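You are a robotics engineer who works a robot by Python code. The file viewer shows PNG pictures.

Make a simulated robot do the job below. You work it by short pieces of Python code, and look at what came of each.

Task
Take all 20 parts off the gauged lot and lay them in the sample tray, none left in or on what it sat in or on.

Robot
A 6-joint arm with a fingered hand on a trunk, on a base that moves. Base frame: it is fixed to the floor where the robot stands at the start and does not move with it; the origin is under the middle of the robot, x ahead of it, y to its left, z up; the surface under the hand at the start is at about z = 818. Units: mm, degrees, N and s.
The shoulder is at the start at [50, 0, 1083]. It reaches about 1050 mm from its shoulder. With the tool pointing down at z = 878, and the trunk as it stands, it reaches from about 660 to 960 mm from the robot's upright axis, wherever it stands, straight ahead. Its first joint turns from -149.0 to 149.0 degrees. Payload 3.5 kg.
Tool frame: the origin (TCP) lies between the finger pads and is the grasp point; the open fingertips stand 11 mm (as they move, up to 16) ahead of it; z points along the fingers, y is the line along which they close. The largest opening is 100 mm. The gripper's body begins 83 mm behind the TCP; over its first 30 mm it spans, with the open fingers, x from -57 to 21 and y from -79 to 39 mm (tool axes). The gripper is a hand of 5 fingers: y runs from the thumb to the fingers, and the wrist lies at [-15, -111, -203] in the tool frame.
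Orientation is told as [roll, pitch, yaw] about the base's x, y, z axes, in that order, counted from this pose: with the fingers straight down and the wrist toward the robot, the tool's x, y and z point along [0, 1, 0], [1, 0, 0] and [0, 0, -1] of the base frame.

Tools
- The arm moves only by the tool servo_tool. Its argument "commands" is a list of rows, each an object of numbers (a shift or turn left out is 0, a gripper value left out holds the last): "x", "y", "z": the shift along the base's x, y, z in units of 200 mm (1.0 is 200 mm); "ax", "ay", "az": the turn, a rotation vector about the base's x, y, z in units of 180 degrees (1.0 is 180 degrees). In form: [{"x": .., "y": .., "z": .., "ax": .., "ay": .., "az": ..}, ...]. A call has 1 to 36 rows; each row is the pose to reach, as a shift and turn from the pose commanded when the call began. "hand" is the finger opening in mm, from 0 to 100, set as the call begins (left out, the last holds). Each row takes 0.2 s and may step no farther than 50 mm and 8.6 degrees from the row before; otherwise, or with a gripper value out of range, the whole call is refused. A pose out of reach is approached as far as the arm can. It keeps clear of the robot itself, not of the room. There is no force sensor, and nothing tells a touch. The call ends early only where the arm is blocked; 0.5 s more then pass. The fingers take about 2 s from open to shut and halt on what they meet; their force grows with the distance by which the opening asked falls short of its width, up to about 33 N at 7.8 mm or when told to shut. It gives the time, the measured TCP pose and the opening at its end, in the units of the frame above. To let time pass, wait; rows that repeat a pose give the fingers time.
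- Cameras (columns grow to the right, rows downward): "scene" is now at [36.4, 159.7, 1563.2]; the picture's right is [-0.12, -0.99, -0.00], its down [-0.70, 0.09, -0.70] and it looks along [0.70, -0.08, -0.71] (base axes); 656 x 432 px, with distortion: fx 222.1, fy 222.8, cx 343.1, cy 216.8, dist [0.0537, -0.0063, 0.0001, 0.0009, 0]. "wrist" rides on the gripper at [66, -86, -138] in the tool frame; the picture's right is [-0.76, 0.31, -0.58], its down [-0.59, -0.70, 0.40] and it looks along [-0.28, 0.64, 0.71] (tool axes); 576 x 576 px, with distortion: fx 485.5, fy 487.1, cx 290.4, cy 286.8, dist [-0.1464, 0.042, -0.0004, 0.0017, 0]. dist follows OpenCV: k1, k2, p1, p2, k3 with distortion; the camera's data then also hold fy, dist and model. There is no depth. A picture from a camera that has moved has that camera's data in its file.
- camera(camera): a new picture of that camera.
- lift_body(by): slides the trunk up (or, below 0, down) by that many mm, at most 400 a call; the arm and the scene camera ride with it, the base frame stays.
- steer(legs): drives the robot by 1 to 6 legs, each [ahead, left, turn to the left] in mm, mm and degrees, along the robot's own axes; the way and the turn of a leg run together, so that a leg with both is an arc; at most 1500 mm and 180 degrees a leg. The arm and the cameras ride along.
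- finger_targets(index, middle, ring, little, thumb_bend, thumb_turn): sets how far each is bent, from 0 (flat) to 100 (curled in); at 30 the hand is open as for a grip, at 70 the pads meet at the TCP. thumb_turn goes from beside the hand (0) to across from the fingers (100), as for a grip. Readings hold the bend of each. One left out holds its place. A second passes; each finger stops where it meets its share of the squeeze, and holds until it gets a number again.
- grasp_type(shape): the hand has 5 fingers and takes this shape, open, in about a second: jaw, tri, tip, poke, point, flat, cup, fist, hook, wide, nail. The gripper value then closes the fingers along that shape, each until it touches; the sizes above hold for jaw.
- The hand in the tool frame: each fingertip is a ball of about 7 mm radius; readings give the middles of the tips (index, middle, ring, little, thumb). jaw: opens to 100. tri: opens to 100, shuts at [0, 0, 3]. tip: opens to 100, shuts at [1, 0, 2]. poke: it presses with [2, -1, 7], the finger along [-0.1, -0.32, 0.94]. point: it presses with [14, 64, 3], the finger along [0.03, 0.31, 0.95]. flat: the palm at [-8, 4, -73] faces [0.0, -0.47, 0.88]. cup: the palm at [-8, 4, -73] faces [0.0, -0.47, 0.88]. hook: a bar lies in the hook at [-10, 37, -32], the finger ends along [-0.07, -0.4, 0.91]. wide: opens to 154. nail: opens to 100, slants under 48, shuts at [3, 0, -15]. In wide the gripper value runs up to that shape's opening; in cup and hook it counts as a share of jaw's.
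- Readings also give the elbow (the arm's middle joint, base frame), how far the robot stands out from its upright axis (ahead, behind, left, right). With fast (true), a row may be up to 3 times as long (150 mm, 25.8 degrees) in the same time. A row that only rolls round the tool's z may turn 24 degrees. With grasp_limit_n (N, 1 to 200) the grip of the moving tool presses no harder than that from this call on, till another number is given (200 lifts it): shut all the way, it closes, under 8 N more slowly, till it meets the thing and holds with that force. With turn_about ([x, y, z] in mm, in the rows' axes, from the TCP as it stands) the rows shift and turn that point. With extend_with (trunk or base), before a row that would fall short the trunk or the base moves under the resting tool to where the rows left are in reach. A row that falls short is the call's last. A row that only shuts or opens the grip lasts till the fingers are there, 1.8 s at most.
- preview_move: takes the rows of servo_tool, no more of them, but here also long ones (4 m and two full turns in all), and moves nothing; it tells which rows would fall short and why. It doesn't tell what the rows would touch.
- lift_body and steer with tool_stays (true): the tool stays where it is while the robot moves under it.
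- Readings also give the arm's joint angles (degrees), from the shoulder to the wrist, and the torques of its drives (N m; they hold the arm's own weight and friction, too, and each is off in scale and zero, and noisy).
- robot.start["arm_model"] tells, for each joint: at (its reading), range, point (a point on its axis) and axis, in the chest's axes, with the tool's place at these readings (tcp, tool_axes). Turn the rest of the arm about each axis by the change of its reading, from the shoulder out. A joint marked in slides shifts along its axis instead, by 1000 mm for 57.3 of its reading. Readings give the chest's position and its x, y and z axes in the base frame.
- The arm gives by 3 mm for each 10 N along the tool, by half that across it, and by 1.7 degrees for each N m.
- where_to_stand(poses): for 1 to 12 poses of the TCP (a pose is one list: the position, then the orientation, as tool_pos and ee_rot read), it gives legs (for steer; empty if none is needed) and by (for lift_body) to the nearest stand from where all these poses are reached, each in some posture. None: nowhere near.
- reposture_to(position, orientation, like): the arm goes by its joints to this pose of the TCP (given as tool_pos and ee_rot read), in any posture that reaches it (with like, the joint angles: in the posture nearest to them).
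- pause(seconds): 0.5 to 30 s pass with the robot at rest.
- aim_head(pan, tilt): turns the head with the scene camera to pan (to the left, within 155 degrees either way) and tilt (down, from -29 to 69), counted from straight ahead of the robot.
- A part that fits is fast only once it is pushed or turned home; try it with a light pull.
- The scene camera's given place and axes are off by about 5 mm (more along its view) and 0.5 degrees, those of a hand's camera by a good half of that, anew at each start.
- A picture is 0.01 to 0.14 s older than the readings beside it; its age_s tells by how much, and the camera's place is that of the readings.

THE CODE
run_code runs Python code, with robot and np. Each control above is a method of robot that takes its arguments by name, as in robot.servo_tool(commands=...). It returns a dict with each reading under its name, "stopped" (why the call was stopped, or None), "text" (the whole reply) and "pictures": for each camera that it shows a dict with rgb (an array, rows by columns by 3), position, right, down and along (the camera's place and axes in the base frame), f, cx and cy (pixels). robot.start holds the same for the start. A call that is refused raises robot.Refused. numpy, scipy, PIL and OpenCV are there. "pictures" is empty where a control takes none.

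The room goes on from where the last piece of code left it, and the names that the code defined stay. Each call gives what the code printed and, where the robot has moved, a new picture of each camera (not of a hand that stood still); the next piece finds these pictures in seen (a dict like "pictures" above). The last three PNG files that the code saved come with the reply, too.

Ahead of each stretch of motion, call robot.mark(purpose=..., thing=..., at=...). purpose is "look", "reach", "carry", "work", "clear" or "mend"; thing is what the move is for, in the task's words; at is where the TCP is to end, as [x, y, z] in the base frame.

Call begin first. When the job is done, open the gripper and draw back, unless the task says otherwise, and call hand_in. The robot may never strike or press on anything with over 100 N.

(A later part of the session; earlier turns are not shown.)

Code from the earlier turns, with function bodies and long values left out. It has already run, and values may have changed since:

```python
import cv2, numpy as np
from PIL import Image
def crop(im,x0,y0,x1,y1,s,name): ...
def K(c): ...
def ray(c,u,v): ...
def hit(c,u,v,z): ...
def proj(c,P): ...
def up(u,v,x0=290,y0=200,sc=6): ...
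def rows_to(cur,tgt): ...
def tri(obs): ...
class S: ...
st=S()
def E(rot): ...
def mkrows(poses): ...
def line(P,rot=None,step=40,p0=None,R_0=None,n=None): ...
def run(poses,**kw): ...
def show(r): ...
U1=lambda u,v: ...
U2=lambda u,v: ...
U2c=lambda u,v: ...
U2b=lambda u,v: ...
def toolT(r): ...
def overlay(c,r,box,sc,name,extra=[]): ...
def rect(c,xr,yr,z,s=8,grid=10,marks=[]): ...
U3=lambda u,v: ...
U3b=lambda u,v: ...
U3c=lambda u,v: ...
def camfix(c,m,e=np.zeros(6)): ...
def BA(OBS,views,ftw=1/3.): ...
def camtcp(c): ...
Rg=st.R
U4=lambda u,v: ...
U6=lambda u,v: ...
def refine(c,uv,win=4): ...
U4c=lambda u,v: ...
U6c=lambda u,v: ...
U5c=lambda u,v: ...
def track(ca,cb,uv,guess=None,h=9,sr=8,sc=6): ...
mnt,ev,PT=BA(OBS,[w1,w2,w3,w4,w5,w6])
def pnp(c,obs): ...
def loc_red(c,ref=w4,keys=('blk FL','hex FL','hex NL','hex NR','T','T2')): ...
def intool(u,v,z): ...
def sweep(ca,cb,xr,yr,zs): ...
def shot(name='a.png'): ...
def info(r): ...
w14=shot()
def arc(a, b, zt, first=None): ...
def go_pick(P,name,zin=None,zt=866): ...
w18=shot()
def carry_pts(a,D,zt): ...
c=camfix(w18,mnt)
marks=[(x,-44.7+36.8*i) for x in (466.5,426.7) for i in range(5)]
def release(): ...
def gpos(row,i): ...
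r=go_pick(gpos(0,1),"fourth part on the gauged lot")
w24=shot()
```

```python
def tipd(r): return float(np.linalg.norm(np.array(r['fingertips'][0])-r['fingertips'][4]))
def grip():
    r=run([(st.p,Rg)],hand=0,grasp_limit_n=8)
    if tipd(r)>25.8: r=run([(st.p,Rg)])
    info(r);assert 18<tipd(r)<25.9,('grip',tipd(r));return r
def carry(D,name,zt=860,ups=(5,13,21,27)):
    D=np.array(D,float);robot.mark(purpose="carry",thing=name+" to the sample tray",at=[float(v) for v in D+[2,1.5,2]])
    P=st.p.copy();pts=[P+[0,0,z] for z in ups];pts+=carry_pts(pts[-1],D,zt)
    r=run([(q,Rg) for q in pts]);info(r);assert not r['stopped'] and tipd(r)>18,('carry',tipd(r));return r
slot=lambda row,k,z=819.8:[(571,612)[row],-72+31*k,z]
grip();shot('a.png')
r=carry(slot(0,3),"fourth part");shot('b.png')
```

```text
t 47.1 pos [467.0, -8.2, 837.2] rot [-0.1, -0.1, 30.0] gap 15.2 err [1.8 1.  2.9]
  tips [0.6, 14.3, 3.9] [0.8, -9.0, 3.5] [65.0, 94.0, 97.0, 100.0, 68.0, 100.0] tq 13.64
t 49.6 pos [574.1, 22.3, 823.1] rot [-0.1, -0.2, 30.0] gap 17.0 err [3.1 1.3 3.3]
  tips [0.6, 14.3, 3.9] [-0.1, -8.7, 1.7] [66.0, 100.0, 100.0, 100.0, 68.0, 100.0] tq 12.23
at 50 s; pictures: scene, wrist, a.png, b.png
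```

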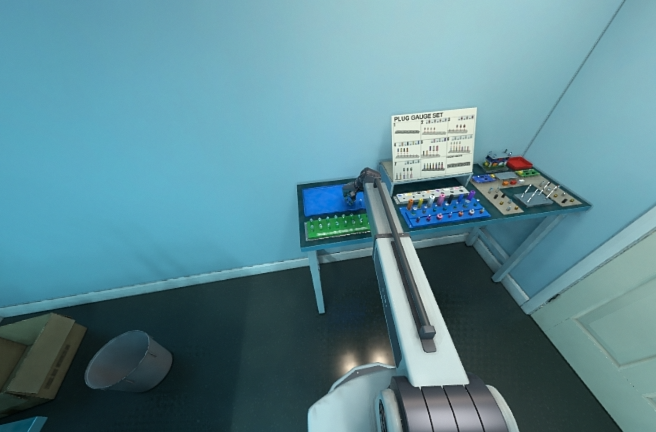

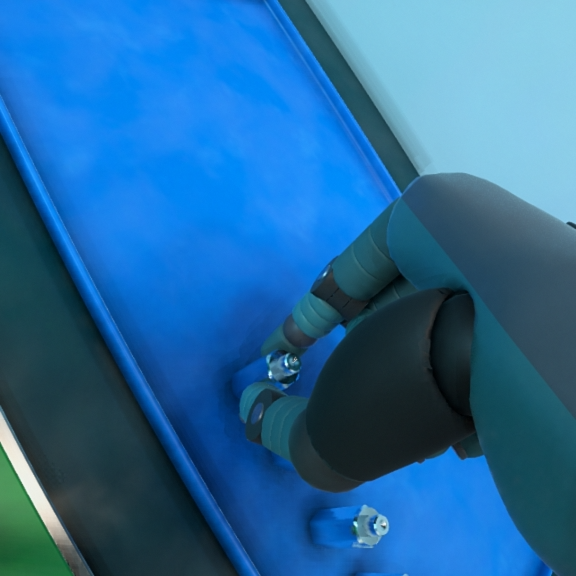

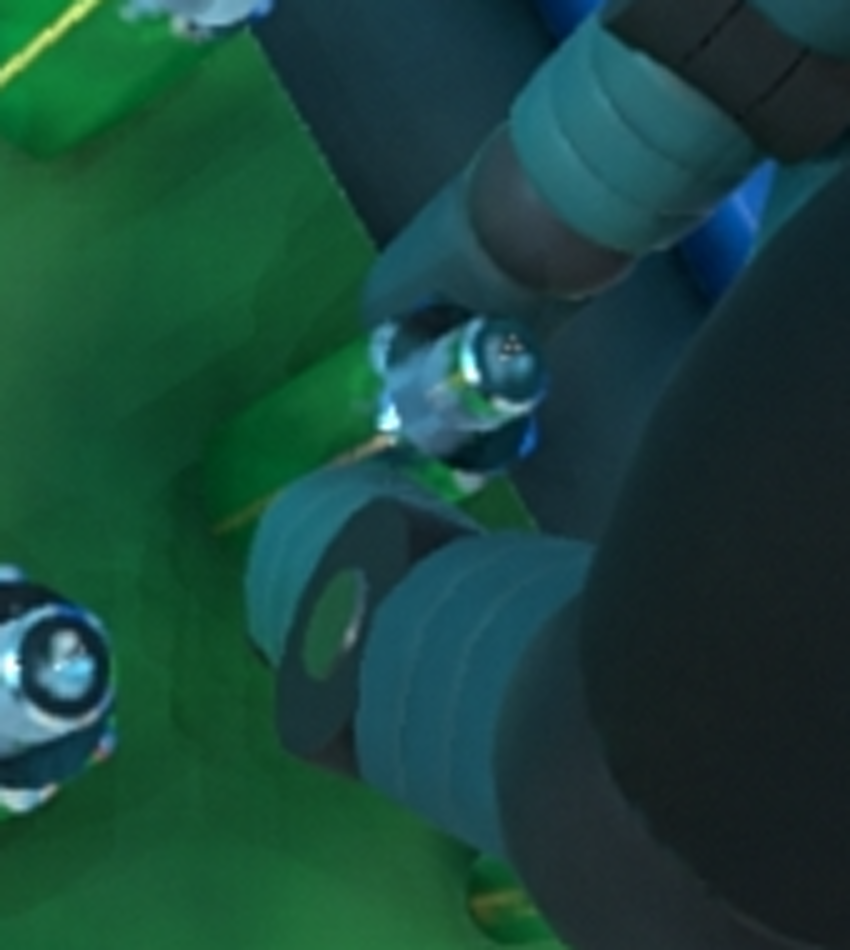

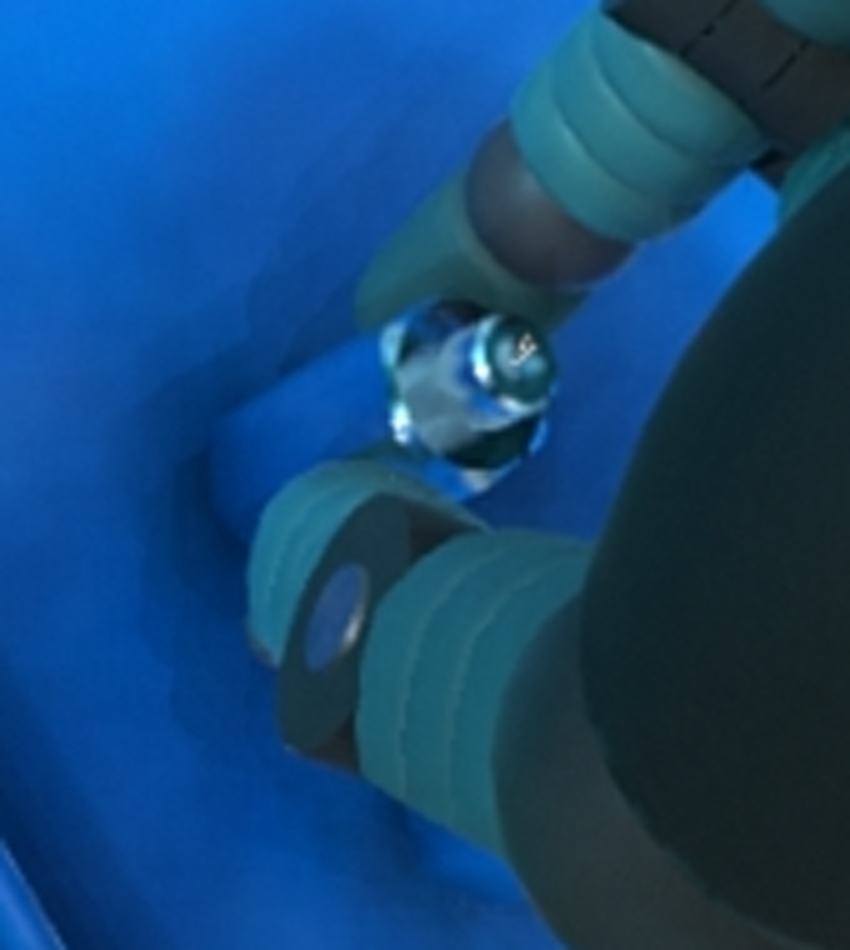

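```python
def gpos(row,i): return np.array([(466.5,426.7)[row]-2.0,-44.7+36.8*i-1.9,834.3])
slot=lambda row,k,z=820.2:[(571,612)[row],-72+31*k,z]
tiles=[]
def tile():
    w=robot.camera(camera='wrist')['pictures']['wrist'];tiles.append(cv2.resize(w['rgb'][320:440,205:325],None,fx=3,fy=3,interpolation=cv2.INTER_CUBIC));return w
def montage(name='m.png',cols=3):
    global tiles
    t=tiles+[np.zeros_like(tiles[0])]*(-len(tiles)%cols)
    Image.fromarray(np.vstack([np.hstack(t[i:i+cols]) for i in range(0,len(t),cols)])).save(name);tiles=[]
def centred(w,ref,uv=(278,376),lim=7):
    _,u,v=track(ref,w,uv,h=20,sr=14,sc=3);d=np.array([u,v])-uv;print('  offset px',d.round(1));assert np.abs(d).max()<lim,'off centre'
def cycle(P,D,name,ref,zt_go=866,zt_c=860,zin=None,ups=(5,13,21,27),uv=(278,376)):
    r=release();tile();assert tipd(r)>33
    r=go_pick(P,name,zin=zin,zt=zt_go);info(r);assert not r['stopped']
    w=tile();centred(w,ref,uv)
    grip();r=carry(D,name,zt=zt_c,ups=ups);tile();return r
try:
    for i in (2,3,4): print('--',i);cycle(gpos(0,i),slot(0,i+2),f"part {i+3} on the gauged lot",w24)
finally: montage()
```

```text
-- 2
t 53.5 pos [467.8, 28.1, 835.0] rot [0.0, -0.1, 30.1] gap 26.3 err [3.3 1.1 0.7]
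  tips [-0.3, 21.1, 3.9] [-0.3, -21.4, 2.5] [57.0, 91.0, 94.0, 96.0, 59.0, 100.0] tq 13.47
  offset px [-2.7 -3.7]
t 55.6 pos [466.5, 27.9, 836.3] rot [-0.1, -0.1, 30.0] gap 19.4 err [2.  0.9 2. ]
  tips [1.6, 15.5, 3.0] [0.3, -9.4, 1.5] [65.0, 96.0, 98.0, 100.0, 66.0, 100.0] tq 12.66
t 58.3 pos [573.9, 52.3, 824.9] rot [0.0, -0.1, 30.0] gap 19.4 err [2.9 0.3 4.7]
  tips [1.6, 15.5, 3.0] [-0.6, -8.1, 1.3] [64.0, 100.0, 100.0, 100.0, 66.0, 100.0] tq 12.88
-- 3
t 62.1 pos [466.9, 63.6, 835.8] rot [0.0, -0.1, 30.0] gap 25.4 err [ 2.4 -0.2  1.5]
  tips [0.3, 21.4, 4.1] [0.7, -20.6, 3.4] [57.0, 91.0, 93.0, 96.0, 59.0, 100.0] tq 12.91
  offset px [-1.  -7.3]
Traceback (most recent call last):
  File "code43", line 19, in <module>
    for i in (2,3,4): print('--',i);cycle(gpos(0,i),slot(0,i+2),f"part {i+3} on the gauged lot",w24)
                                    ~~~~~^^^^^^^^^^^^^^^^^^^^^^^^^^^^^^^^^^^^^^^^^^^^^^^^^^^^^^^^^^^
  File "code43", line 16, in cycle
    w=tile();centred(w,ref,uv)
             ~~~~~~~^^^^^^^^^^
  File "code43", line 12, in centred
    _,u,v=track(ref,w,uv,h=20,sr=14,sc=3);d=np.array([u,v])-uv;print('  offset px',d.round(1));assert np.abs(d).max()<lim,'off centre'
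                                                                                                      ^^^^^^^^^^^^^^^^^^^
AssertionError: off centre
at 62 s; pictures: scene, wrist, m.png
```

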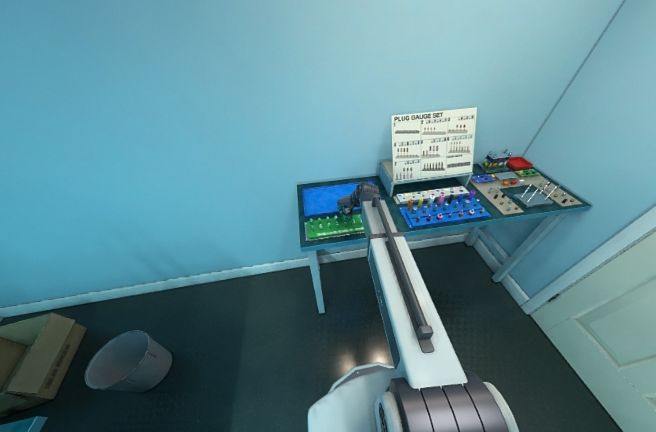

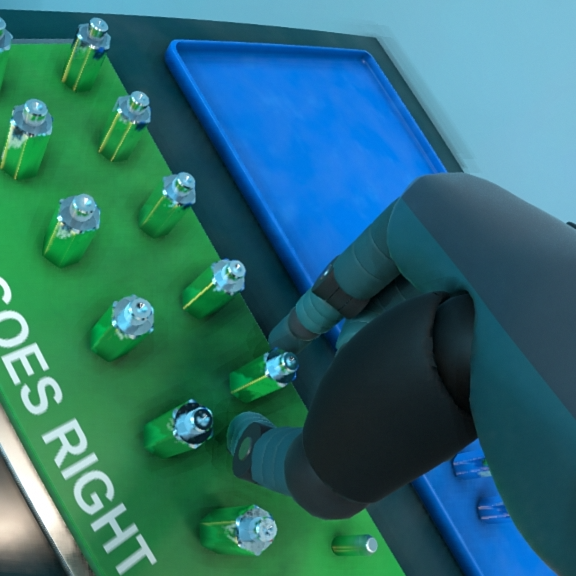

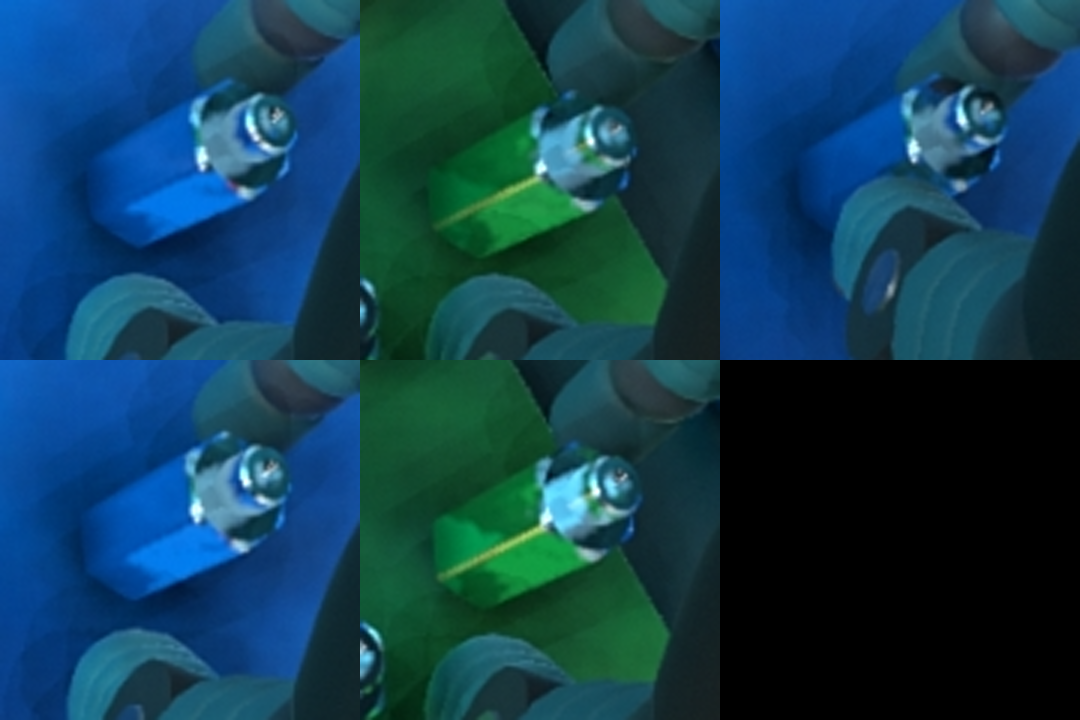

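```python
def gpos(row,i): return np.array([(466.5,426.7)[row]-1.6,-44.7+37.0*i-1.5,834.3])
try:
    grip();tile();r=carry(slot(0,5),"part 6");tile();tile()
    for i in (4,5): print('--',i);cycle(gpos(0,i),slot(0,i+2),f"part {i+3} on the gauged lot",w24)
finally: montage()
```

```text
t 64.2 pos [467.0, 63.5, 836.0] rot [-0.1, -0.1, 30.0] gap 9.4 err [ 2.5 -0.3  1.7]
  tips [1.4, 13.7, 3.3] [0.1, -8.9, 2.9] [64.0, 95.0, 98.0, 100.0, 69.0, 100.0] tq 13.06
t 66.7 pos [573.4, 84.5, 823.7] rot [-0.1, -0.1, 30.0] gap 15.5 err [2.4 1.5 3.5]
  tips [0.4, 15.3, 3.7] [0.1, -7.9, 2.2] [64.0, 100.0, 100.0, 100.0, 69.0, 100.0] tq 12.18
-- 4
t 70.6 pos [466.1, 101.0, 835.6] rot [0.0, -0.1, 30.0] gap 31.7 err [ 1.2 -0.8  1.3]
  tips [-0.3, 21.1, 2.8] [-0.4, -21.1, 2.7] [59.0, 91.0, 94.0, 96.0, 59.0, 100.0] tq 13.29
  offset px [ 0.7 -5. ]
t 73.1 pos [466.0, 100.8, 836.0] rot [-0.1, -0.1, 30.0] gap 18.8 err [ 1.1 -1.   1.7]
  tips [1.5, 14.3, 2.9] [-0.3, -9.1, 2.2] [65.0, 93.0, 95.0, 97.0, 66.0, 100.0] tq 13.04
t 76.0 pos [576.5, 116.0, 823.5] rot [-0.1, -0.1, 30.0] gap 16.9 err [5.5 2.  3.3]
  tips [1.5, 14.3, 2.9] [-0.3, -9.1, 2.2] [65.0, 100.0, 100.0, 100.0, 66.0, 100.0] tq 14.54
-- 5
t 80.2 pos [467.3, 141.0, 837.2] rot [0.0, -0.2, 30.0] gap 24.9 err [2.4 2.2 2.9]
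  tips [-0.4, 20.6, 4.1] [0.2, -20.9, 3.0] [57.0, 91.0, 94.0, 96.0, 60.0, 100.0] tq 12.91
  offset px [-2.7  0.3]
t 82.5 pos [467.0, 140.5, 837.4] rot [-0.1, -0.1, 30.0] gap 17.4 err [2.1 1.7 3.1]
  tips [1.1, 13.0, 3.1] [0.4, -10.2, 2.0] [66.0, 95.0, 97.0, 99.0, 67.0, 100.0] tq 13.02
t 85.0 pos [573.3, 146.8, 823.2] rot [-0.1, -0.1, 30.0] gap 17.3 err [2.3 1.8 3. ]
  tips [1.1, 13.0, 3.1] [0.4, -10.2, 2.0] [66.0, 100.0, 100.0, 100.0, 67.0, 100.0] tq 12.65
at 85 s; pictures: scene, wrist, m.png
```

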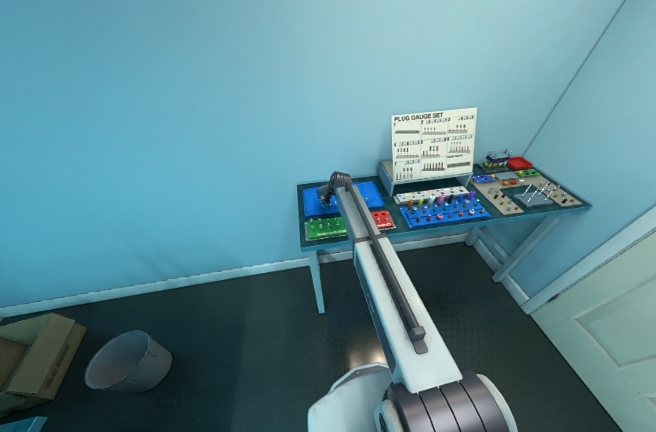

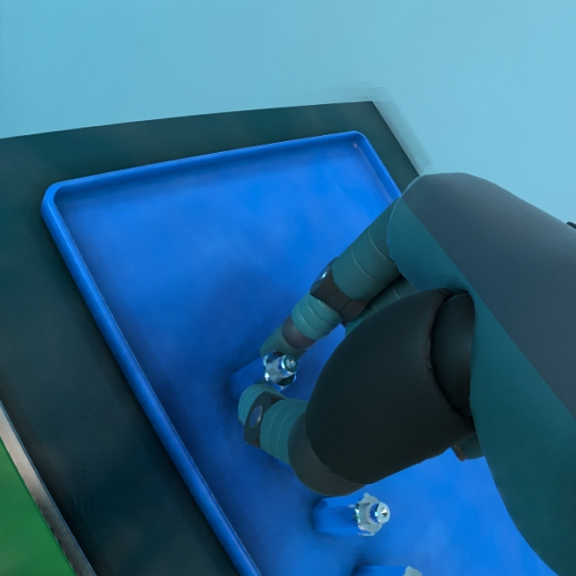

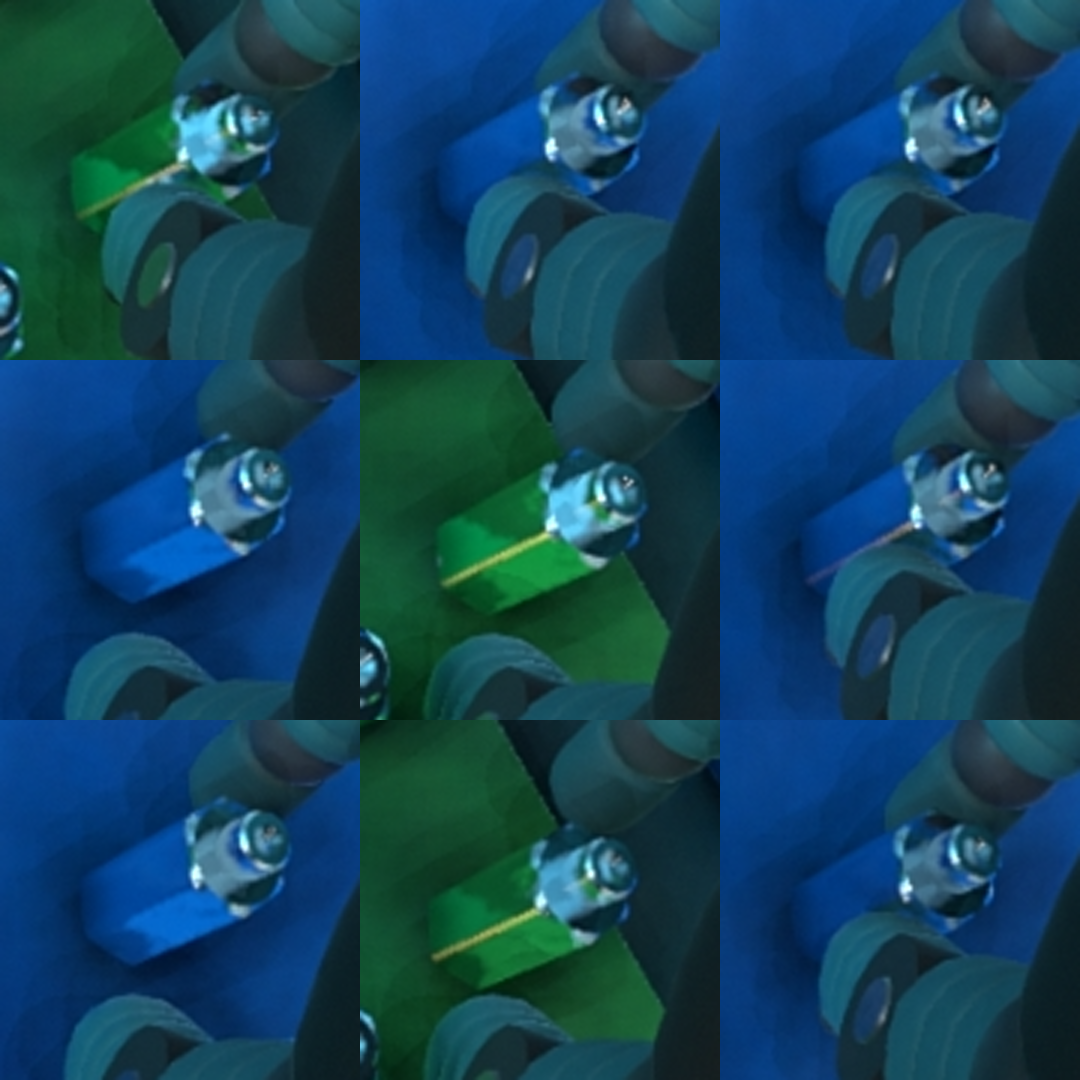

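```python
c=camfix(seen['wrist'],mnt)
for uv in((62,198),(200,165),(352,145)): print(hit(c,*uv,808).round())
try:
    for i in (6,7): print('--',i);cycle(gpos(0,i),slot(0,i+2),f"part {i+3} on the gauged lot",w24)
finally: montage()
```

```text
[540. 240. 808.]
[606. 242. 808.]
[725. 237. 808.]
-- 6
t 89.0 pos [464.5, 176.8, 834.8] rot [-0.1, 0.0, 30.1] gap 33.7 err [-0.4  1.   0.5]
  tips [1.2, 20.3, 3.1] [0.3, -20.9, 2.3] [59.0, 91.0, 93.0, 96.0, 59.0, 100.0] tq 12.65
  offset px [ 4.3 -4.3]
t 91.3 pos [464.2, 175.3, 835.1] rot [-0.1, -0.1, 30.1] gap 14.7 err [-0.7 -0.5  0.8]
  tips [1.2, 15.2, 3.6] [0.4, -7.6, 3.5] [64.0, 94.0, 98.0, 100.0, 69.0, 100.0] tq 13.64
t 93.8 pos [572.1, 178.0, 822.8] rot [0.1, -0.1, 30.0] gap 13.0 err [1.1 2.  2.6]
  tips [0.7, 17.3, 3.4] [0.0, -5.1, 1.5] [61.0, 100.0, 100.0, 100.0, 71.0, 100.0] tq 13.24
-- 7
t 97.8 pos [466.8, 214.2, 836.2] rot [0.0, -0.1, 30.0] gap 25.5 err [1.9 1.4 1.9]
  tips [0.8, 21.3, 4.8] [0.0, -20.7, 3.2] [57.0, 91.0, 94.0, 96.0, 59.0, 100.0] tq 13.52
  offset px [-1.7 -0.3]
t 99.9 pos [468.0, 214.6, 835.5] rot [-0.1, 0.0, 30.0] gap 16.9 err [3.1 1.8 1.2]
  tips [1.5, 13.0, 2.6] [0.2, -10.0, 2.0] [66.0, 97.0, 99.0, 100.0, 68.0, 100.0] tq 13.93
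t 102.5 pos [572.3, 209.9, 822.5] rot [-0.1, -0.3, 30.1] gap 16.4 err [1.3 2.9 2.3]
  tips [1.5, 15.2, 3.2] [0.5, -8.6, 1.5] [64.0, 100.0, 100.0, 100.0, 68.0, 100.0] tq 12.34
at 102 s; pictures: scene, wrist, m.png
```

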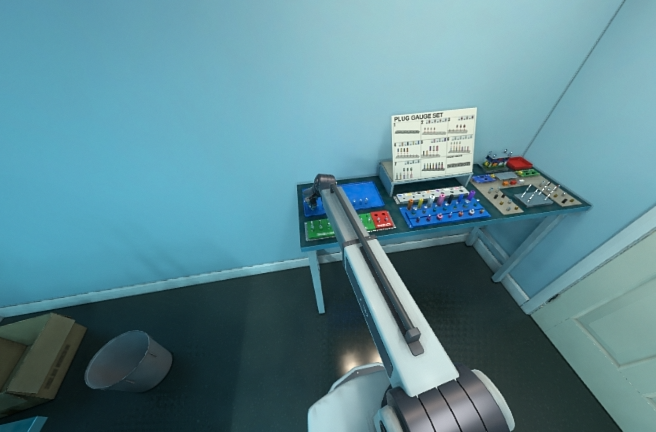

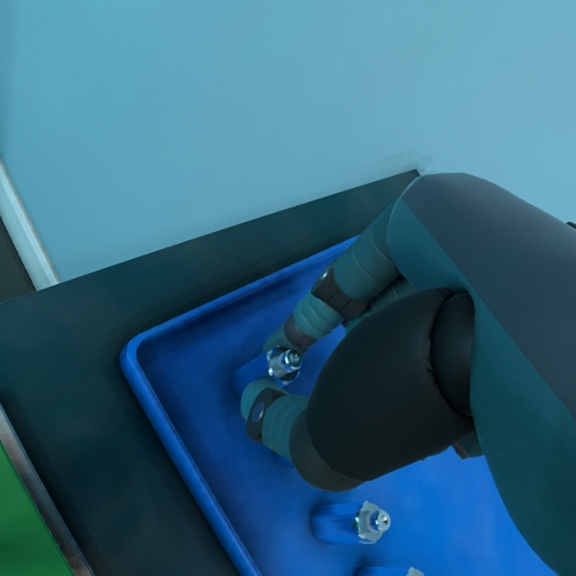

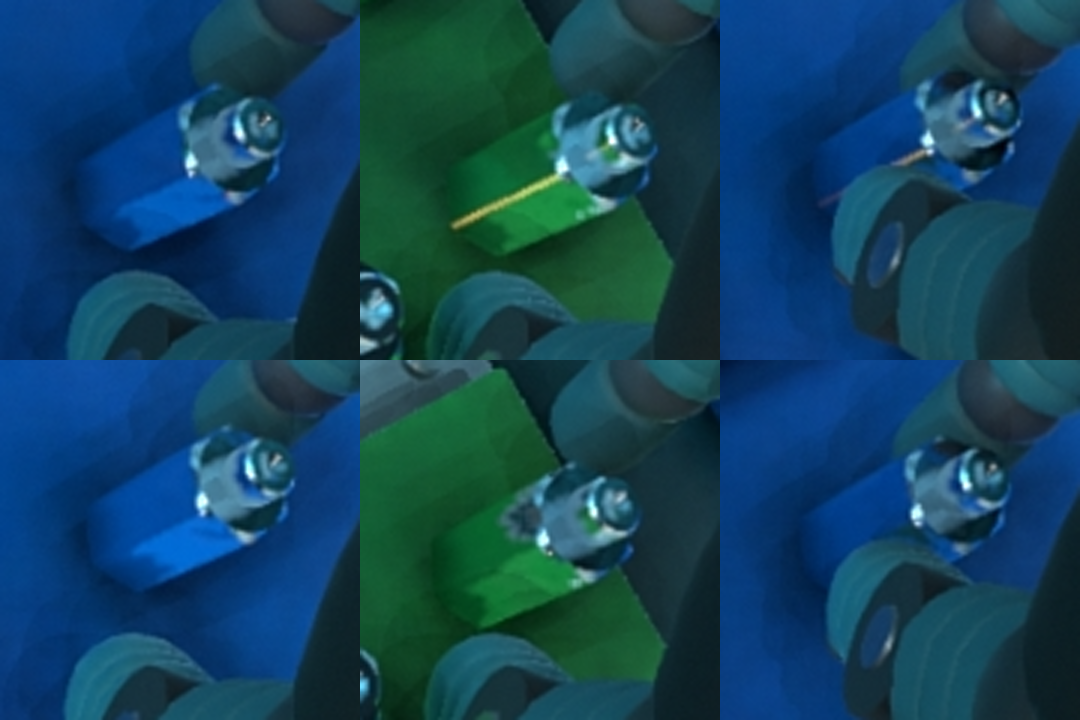

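```python
def go_pick(P,name,zin=None,zt=868):
    P=np.array(P,float);robot.mark(purpose="reach",thing=name,at=[float(v) for v in P+[1.5,1,1.7]])
    a=st.p.copy();zin=P[2]+27 if zin is None else zin
    a1=np.r_[a[:2],a[2]+12];a2=np.r_[a[:2],851]
    pts=[a1,a2]+arc(a2,np.r_[P[:2],zin],zt)+[np.r_[P[:2],P[2]+12],P]
    return run([(q,Rg) for q in pts],hand=27)
def carry_pts(a,D,zt):
    D=np.array(D,float);return arc(a,np.r_[D[:2],D[2]+31],zt)+[D+[0,0,17],D+[0,0,6],D]
slot=lambda row,k,z=820.2:[(571,622)[row],-72+31*k,z]
print(np.round(carry_pts(gpos(1,7)+[0,0,27],slot(1,9),868)))
sv=st.p.copy()
print(robot.preview_move(commands=mkrows([(q,Rg) for q in (gpos(1,7),gpos(1,7)+[0,0,30],gpos(1,2),gpos(1,2)+[0,0,30],slot(1,9),slot(1,0))]))['text'])
try:
    cycle(gpos(1,7),slot(1,9),"part 11 on the gauged lot",w24,zt_go=868,zt_c=868)
finally: montage()
```

```text
[[439. 212. 865.]
 [462. 212. 868.]
 [491. 211. 869.]
 [524. 210. 868.]
 [556. 209. 866.]
 [585. 208. 863.]
 [608. 207. 858.]
 [622. 207. 851.]
 [622. 207. 837.]
 [622. 207. 826.]
 [622. 207. 820.]]
every row is in reach
fingertips at the last pose, as now bent (base frame): [[637.0, -62.0, 819.0], [614.0, -85.0, 871.0], [619.0, -100.0, 877.0], [626.0, -107.0, 885.0], [617.0, -75.0, 820.0]]
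t 106.8 pos [425.9, 213.9, 838.6] rot [-0.1, -0.1, 30.1] gap 29.6 err [0.8 1.1 4.3]
  tips [0.1, 20.2, 3.9] [0.1, -21.1, 1.8] [58.0, 91.0, 94.0, 96.0, 58.0, 100.0] tq 12.42
  offset px [-2.   0.7]
t 108.7 pos [426.1, 213.8, 838.7] rot [-0.1, 0.0, 30.0] gap 8.7 err [1.  1.  4.4]
  tips [0.7, 12.8, 3.1] [-0.5, -10.5, 1.8] [65.0, 97.0, 98.0, 100.0, 67.0, 100.0] tq 11.7
t 112.1 pos [624.4, 207.8, 825.0] rot [-0.1, -0.2, 30.1] gap 8.9 err [2.4 0.8 4.8]
  tips [0.7, 12.8, 3.1] [-0.5, -10.5, 1.8] [65.0, 100.0, 100.0, 100.0, 67.0, 100.0] tq 13.01
at 112 s; pictures: scene, wrist, m.png
```

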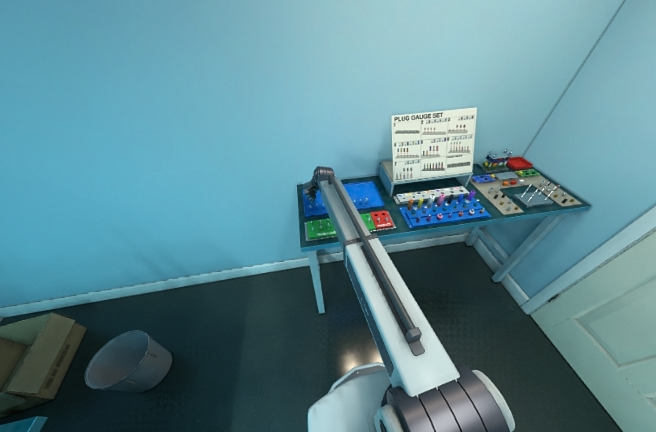

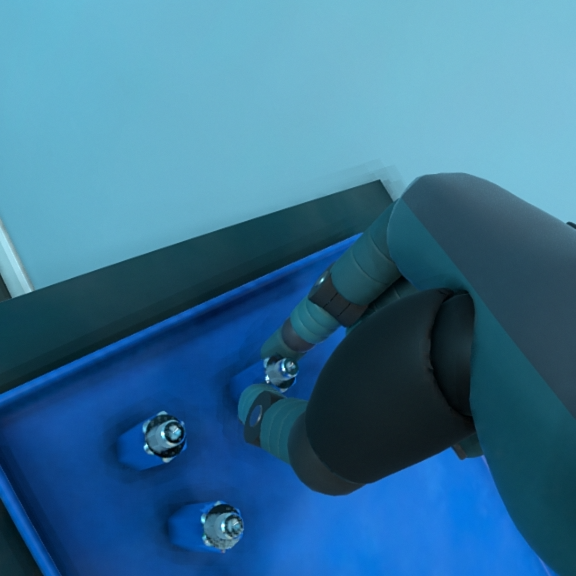

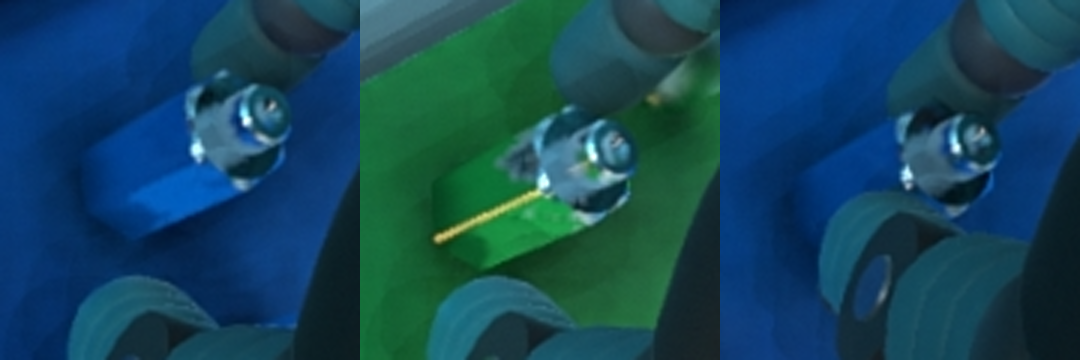

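```python
slot=lambda row,k,z=820.6:[(571,622)[row],-72+31*k,z]
try:
    for i in (6,5,4): print('--',i);cycle(gpos(1,i),slot(1,i+2),f"part {18-i} on the gauged lot",w24,zt_go=868,zt_c=868)
finally: montage()
```

```text
-- 6
t 116.8 pos [426.5, 178.2, 835.4] rot [-0.1, -0.1, 30.0] gap 26.2 err [1.4 2.4 1.1]
  tips [0.6, 21.5, 4.6] [-0.3, -21.6, 2.5] [57.0, 91.0, 93.0, 96.0, 58.0, 100.0] tq 12.73
  offset px [2.  0.7]
t 118.9 pos [426.2, 178.0, 835.9] rot [-0.1, -0.1, 30.0] gap 7.8 err [1.1 2.2 1.6]
  tips [1.2, 13.0, 3.0] [0.2, -10.2, 2.4] [65.0, 96.0, 98.0, 100.0, 68.0, 100.0] tq 12.39
t 122.3 pos [625.0, 176.6, 823.0] rot [0.0, -0.1, 30.0] gap 8.3 err [3.  0.6 2.4]
  tips [1.2, 13.0, 3.0] [-0.3, -9.9, 3.2] [65.0, 100.0, 100.0, 100.0, 68.0, 100.0] tq 13.76
-- 5
t 127.4 pos [426.7, 140.2, 837.3] rot [-0.1, -0.1, 30.0] gap 28.7 err [1.6 1.4 3. ]
  tips [-0.3, 21.0, 4.3] [-0.2, -20.7, 3.7] [58.0, 91.0, 94.0, 96.0, 59.0, 100.0] tq 11.69
  offset px [ 1.7 -1.7]
t 129.3 pos [425.8, 140.3, 835.0] rot [-0.1, -0.1, 30.0] gap 7.7 err [0.7 1.5 0.7]
  tips [0.8, 12.5, 3.1] [-1.1, -11.0, 3.0] [66.0, 94.0, 96.0, 100.0, 67.0, 100.0] tq 12.16
t 132.6 pos [622.9, 145.9, 822.8] rot [-0.1, -0.1, 30.0] gap 7.1 err [0.9 0.9 2.2]
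  tips [2.1, 11.1, 3.5] [0.7, -11.4, 2.8] [66.0, 100.0, 100.0, 100.0, 68.0, 100.0] tq 14.2
-- 4
t 137.4 pos [427.4, 104.3, 836.0] rot [-0.2, -0.1, 30.1] gap 25.2 err [2.3 2.5 1.7]
  tips [-0.4, 21.9, 4.3] [-0.3, -20.5, 3.4] [57.0, 91.0, 94.0, 96.0, 59.0, 100.0] tq 11.53
  offset px [-0.3  3. ]
t 139.5 pos [426.9, 103.9, 836.0] rot [-0.2, 0.0, 30.0] gap 8.4 err [1.8 2.1 1.7]
  tips [1.6, 12.8, 2.6] [0.0, -10.8, 3.4] [66.0, 97.0, 98.0, 100.0, 67.0, 100.0] tq 12.66
t 142.9 pos [624.1, 116.6, 823.1] rot [-0.2, -0.1, 30.0] gap 9.1 err [2.1 2.6 2.5]
  tips [1.6, 12.8, 2.6] [0.1, -10.1, 2.4] [65.0, 100.0, 100.0, 100.0, 67.0, 100.0] tq 13.48
at 143 s; pictures: scene, wrist, m.png
```

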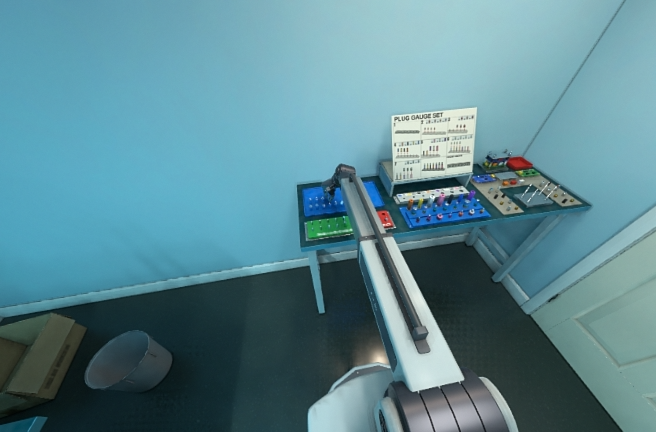

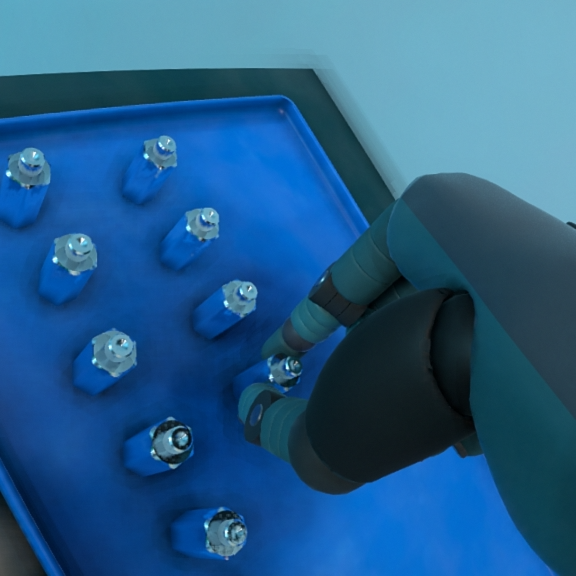

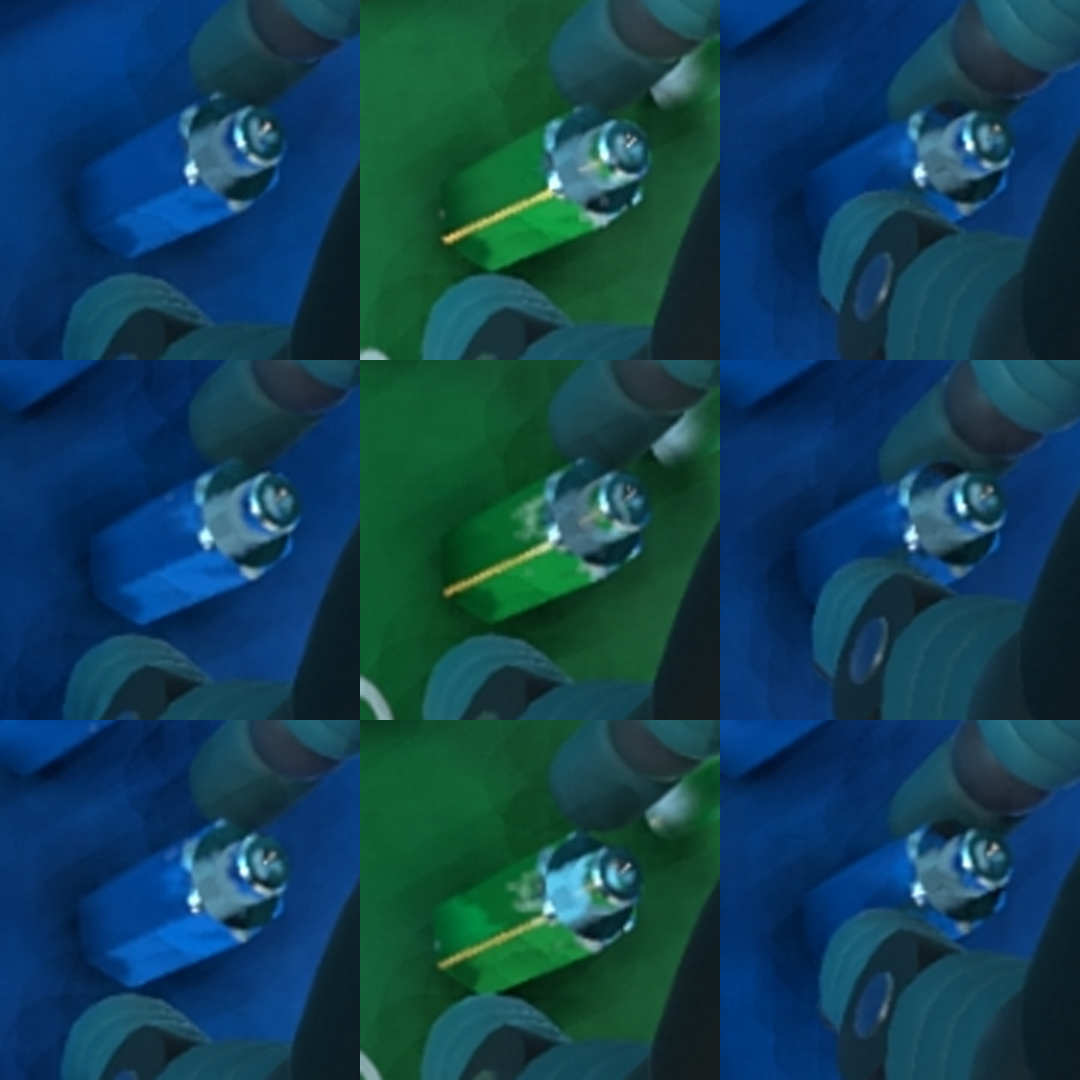

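```python
def gpos(row,i): return np.array([(466.5,426.7)[row]-1.8,-44.7+37.0*i-2.0,834.3])
try:
    for i in (3,2,1,0): print('--',i);cycle(gpos(1,i),slot(1,i+2),f"part {18-i} on the gauged lot",w24,zt_go=868,zt_c=868)
finally: montage()
```

```text
-- 3
t 147.6 pos [426.4, 65.4, 836.3] rot [-0.1, -0.1, 30.0] gap 30.3 err [1.5 1.1 2. ]
  tips [-0.5, 21.2, 3.7] [0.5, -20.6, 3.2] [59.0, 91.0, 94.0, 96.0, 59.0, 100.0] tq 12.04
  offset px [ 0.3 -1.7]
t 149.7 pos [426.3, 65.3, 836.5] rot [-0.2, -0.1, 30.0] gap 11.2 err [1.4 1.  2.2]
  tips [0.9, 14.4, 2.9] [0.1, -8.9, 2.2] [64.0, 96.0, 98.0, 100.0, 66.0, 100.0] tq 12.63
t 153.1 pos [623.8, 84.6, 824.7] rot [-0.1, -0.2, 30.0] gap 7.3 err [1.8 1.6 4.1]
  tips [0.9, 14.4, 2.9] [0.3, -9.4, 3.6] [64.0, 100.0, 100.0, 100.0, 69.0, 100.0] tq 13.21
-- 2
t 158.0 pos [426.7, 29.7, 835.8] rot [0.0, -0.1, 30.0] gap 24.7 err [1.8 2.4 1.5]
  tips [-0.7, 20.8, 3.8] [0.1, -21.2, 2.7] [57.0, 91.0, 93.0, 96.0, 60.0, 100.0] tq 12.55
  offset px [ 1.3 -0.3]
t 159.9 pos [426.2, 29.2, 835.7] rot [-0.1, -0.1, 30.0] gap 18.9 err [1.3 1.9 1.4]
  tips [1.4, 13.5, 2.5] [-0.2, -8.9, 1.7] [66.0, 96.0, 98.0, 100.0, 67.0, 100.0] tq 12.77
t 163.4 pos [624.8, 55.4, 823.0] rot [-0.1, -0.1, 30.0] gap 19.7 err [2.8 3.4 2.4]
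  tips [0.7, 15.3, 3.3] [0.8, -7.9, 2.4] [65.0, 100.0, 100.0, 100.0, 67.0, 100.0] tq 14.64
-- 1
t 167.9 pos [428.3, -7.9, 834.9] rot [0.0, -0.1, 30.0] gap 24.0 err [3.4 1.8 0.6]
  tips [0.1, 19.5, 3.8] [0.0, -21.1, 2.4] [57.0, 91.0, 94.0, 96.0, 60.0, 100.0] tq 12.41
  offset px [ 2.3 -1.3]
t 170.5 pos [428.5, -7.8, 835.3] rot [-0.1, -0.1, 30.0] gap 7.0 err [3.6 1.9 1. ]
  tips [1.3, 11.8, 2.9] [0.1, -10.7, 2.7] [66.0, 97.0, 99.0, 100.0, 68.0, 100.0] tq 12.21
t 173.9 pos [622.0, 24.0, 822.4] rot [-0.1, -0.1, 30.0] gap 7.8 err [0.  3.  1.8]
  tips [0.8, 11.8, 2.6] [0.1, -10.7, 2.7] [66.0, 100.0, 100.0, 100.0, 67.0, 100.0] tq 16.39
-- 0
t 178.7 pos [426.7, -47.3, 836.3] rot [0.0, -0.1, 30.0] gap 25.4 err [ 1.8 -0.6  2. ]
  tips [0.7, 20.3, 4.6] [0.0, -20.8, 2.2] [57.0, 91.0, 94.0, 95.0, 59.0, 100.0] tq 12.27
  offset px [ 0.  -6.3]
t 180.8 pos [426.3, -47.0, 836.2] rot [-0.1, -0.1, 30.0] gap 8.8 err [ 1.4 -0.3  1.9]
  tips [1.1, 13.5, 3.1] [-0.2, -8.9, 2.4] [64.0, 94.0, 98.0, 100.0, 68.0, 100.0] tq 12.54
t 184.2 pos [625.2, -6.9, 823.2] rot [-0.1, -0.1, 30.1] gap 8.7 err [3.2 3.1 2.6]
  tips [1.1, 13.5, 3.1] [0.6, -7.7, 3.1] [64.0, 100.0, 100.0, 100.0, 68.0, 100.0] tq 15.64
at 184 s; pictures: scene, wrist, m.png
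```

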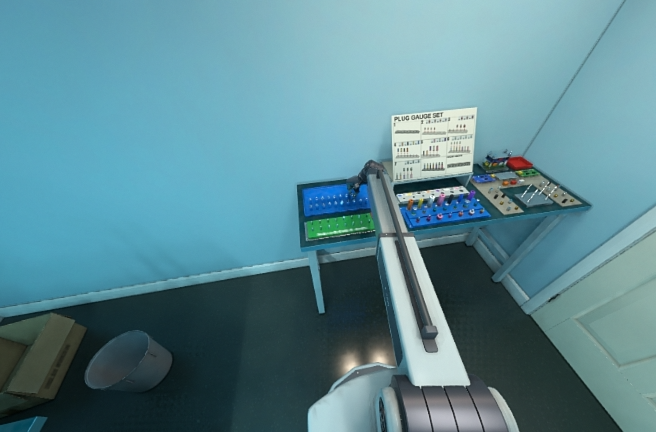

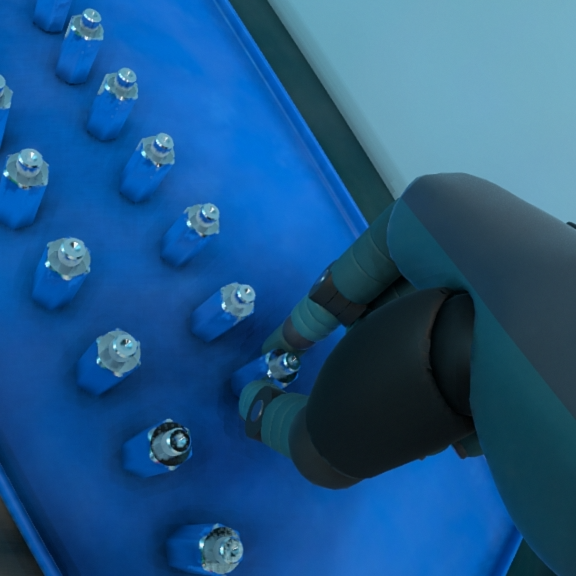

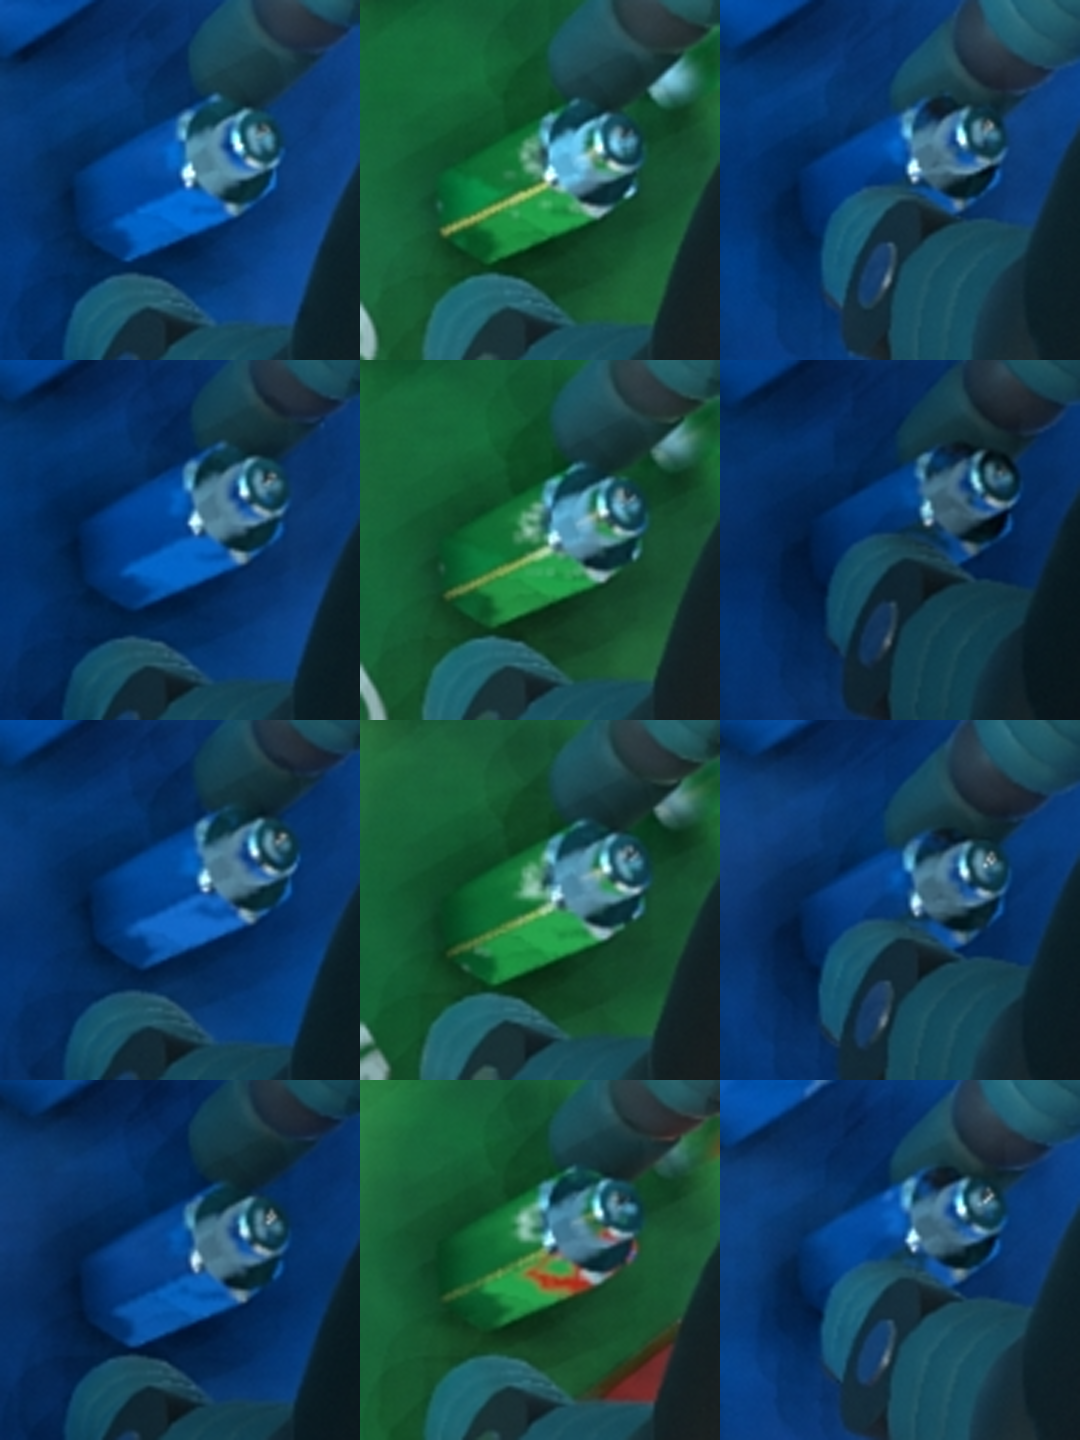

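```python
try:
    cycle([425.9,-89.4,828.8],slot(1,1,825.8),"part 19 on the gauged lot",w14,zt_go=868,zt_c=872,zin=858,ups=(4,11,20,30),uv=(272,377))
finally: montage()
```

```text
t 188.8 pos [427.4, -88.4, 831.7] rot [0.0, -0.1, 30.1] gap 25.5 err [1.5 1.  2.9]
  tips [-0.2, 20.9, 4.2] [-0.2, -21.6, 2.1] [57.0, 91.0, 94.0, 96.0, 59.0, 100.0] tq 13.15
  offset px [0.7 3. ]
t 191.3 pos [427.4, -88.3, 832.0] rot [-0.1, -0.1, 30.1] gap 17.9 err [1.5 1.1 3.2]
  tips [1.3, 13.2, 3.4] [0.3, -10.8, 2.5] [66.0, 94.0, 96.0, 99.0, 66.0, 100.0] tq 12.49
t 194.7 pos [624.4, -37.6, 828.2] rot [0.0, -0.1, 30.1] gap 17.3 err [2.4 3.4 2.4]
  tips [1.3, 13.2, 3.4] [1.0, -9.9, 2.1] [66.0, 100.0, 100.0, 100.0, 67.0, 100.0] tq 16.29
at 195 s; pictures: scene, wrist, m.png
```

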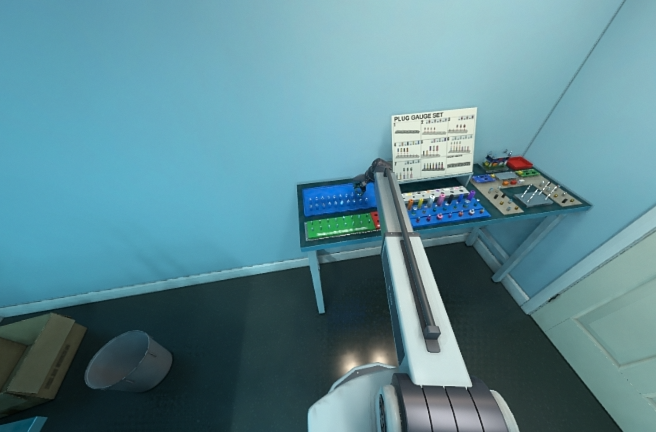

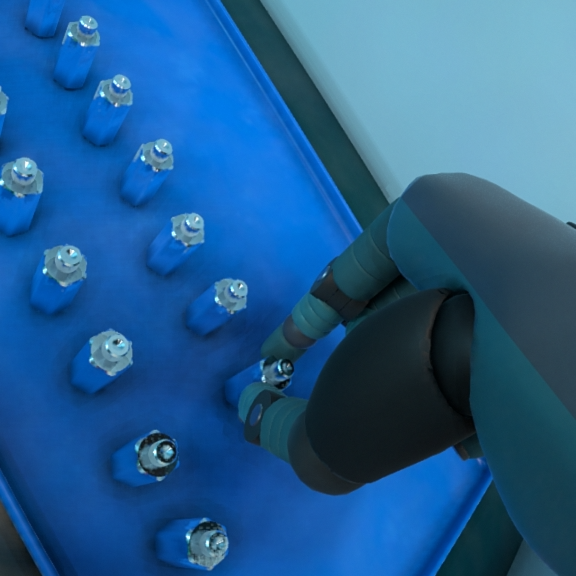

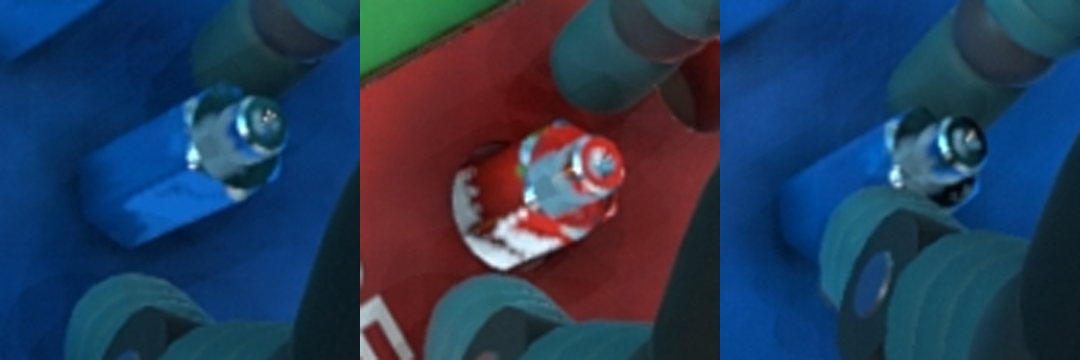

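```python
r=run([(st.p+[0,0,-1.2],Rg)]);info(r)
try:
    cycle([425.7,-126.6,828.6],slot(1,0,824.6),"part 20 on the gauged lot",w14,zt_go=868,zt_c=872,zin=858,ups=(4,11,20,30),uv=(272,377))
finally: montage()
```

```text
t 195.3 pos [623.9, -37.6, 827.7] rot [-0.1, -0.1, 30.0] gap 17.4 err [1.9 3.4 3.1]
  tips [1.3, 13.2, 3.4] [1.0, -9.9, 2.1] [66.0, 100.0, 100.0, 100.0, 67.0, 100.0] tq 15.32
t 199.9 pos [428.2, -124.5, 830.0] rot [0.0, -0.1, 30.0] gap 26.1 err [2.5 2.1 1.4]
  tips [0.5, 20.4, 4.4] [-0.2, -21.1, 3.0] [57.0, 91.0, 93.0, 96.0, 59.0, 100.0] tq 12.56
  offset px [2.3 1.7]
t 202.4 pos [428.1, -124.4, 830.1] rot [-0.1, -0.1, 30.0] gap 16.3 err [2.4 2.2 1.5]
  tips [0.9, 15.2, 4.1] [1.2, -9.0, 2.1] [66.0, 95.0, 97.0, 100.0, 68.0, 100.0] tq 13.16
t 205.8 pos [623.9, -69.6, 828.4] rot [0.0, -0.1, 30.0] gap 16.0 err [1.9 2.4 3.8]
  tips [2.0, 14.2, 2.7] [1.2, -9.0, 2.1] [65.0, 100.0, 100.0, 100.0, 68.0, 100.0] tq 14.88
at 206 s; pictures: scene, wrist, m.png
```

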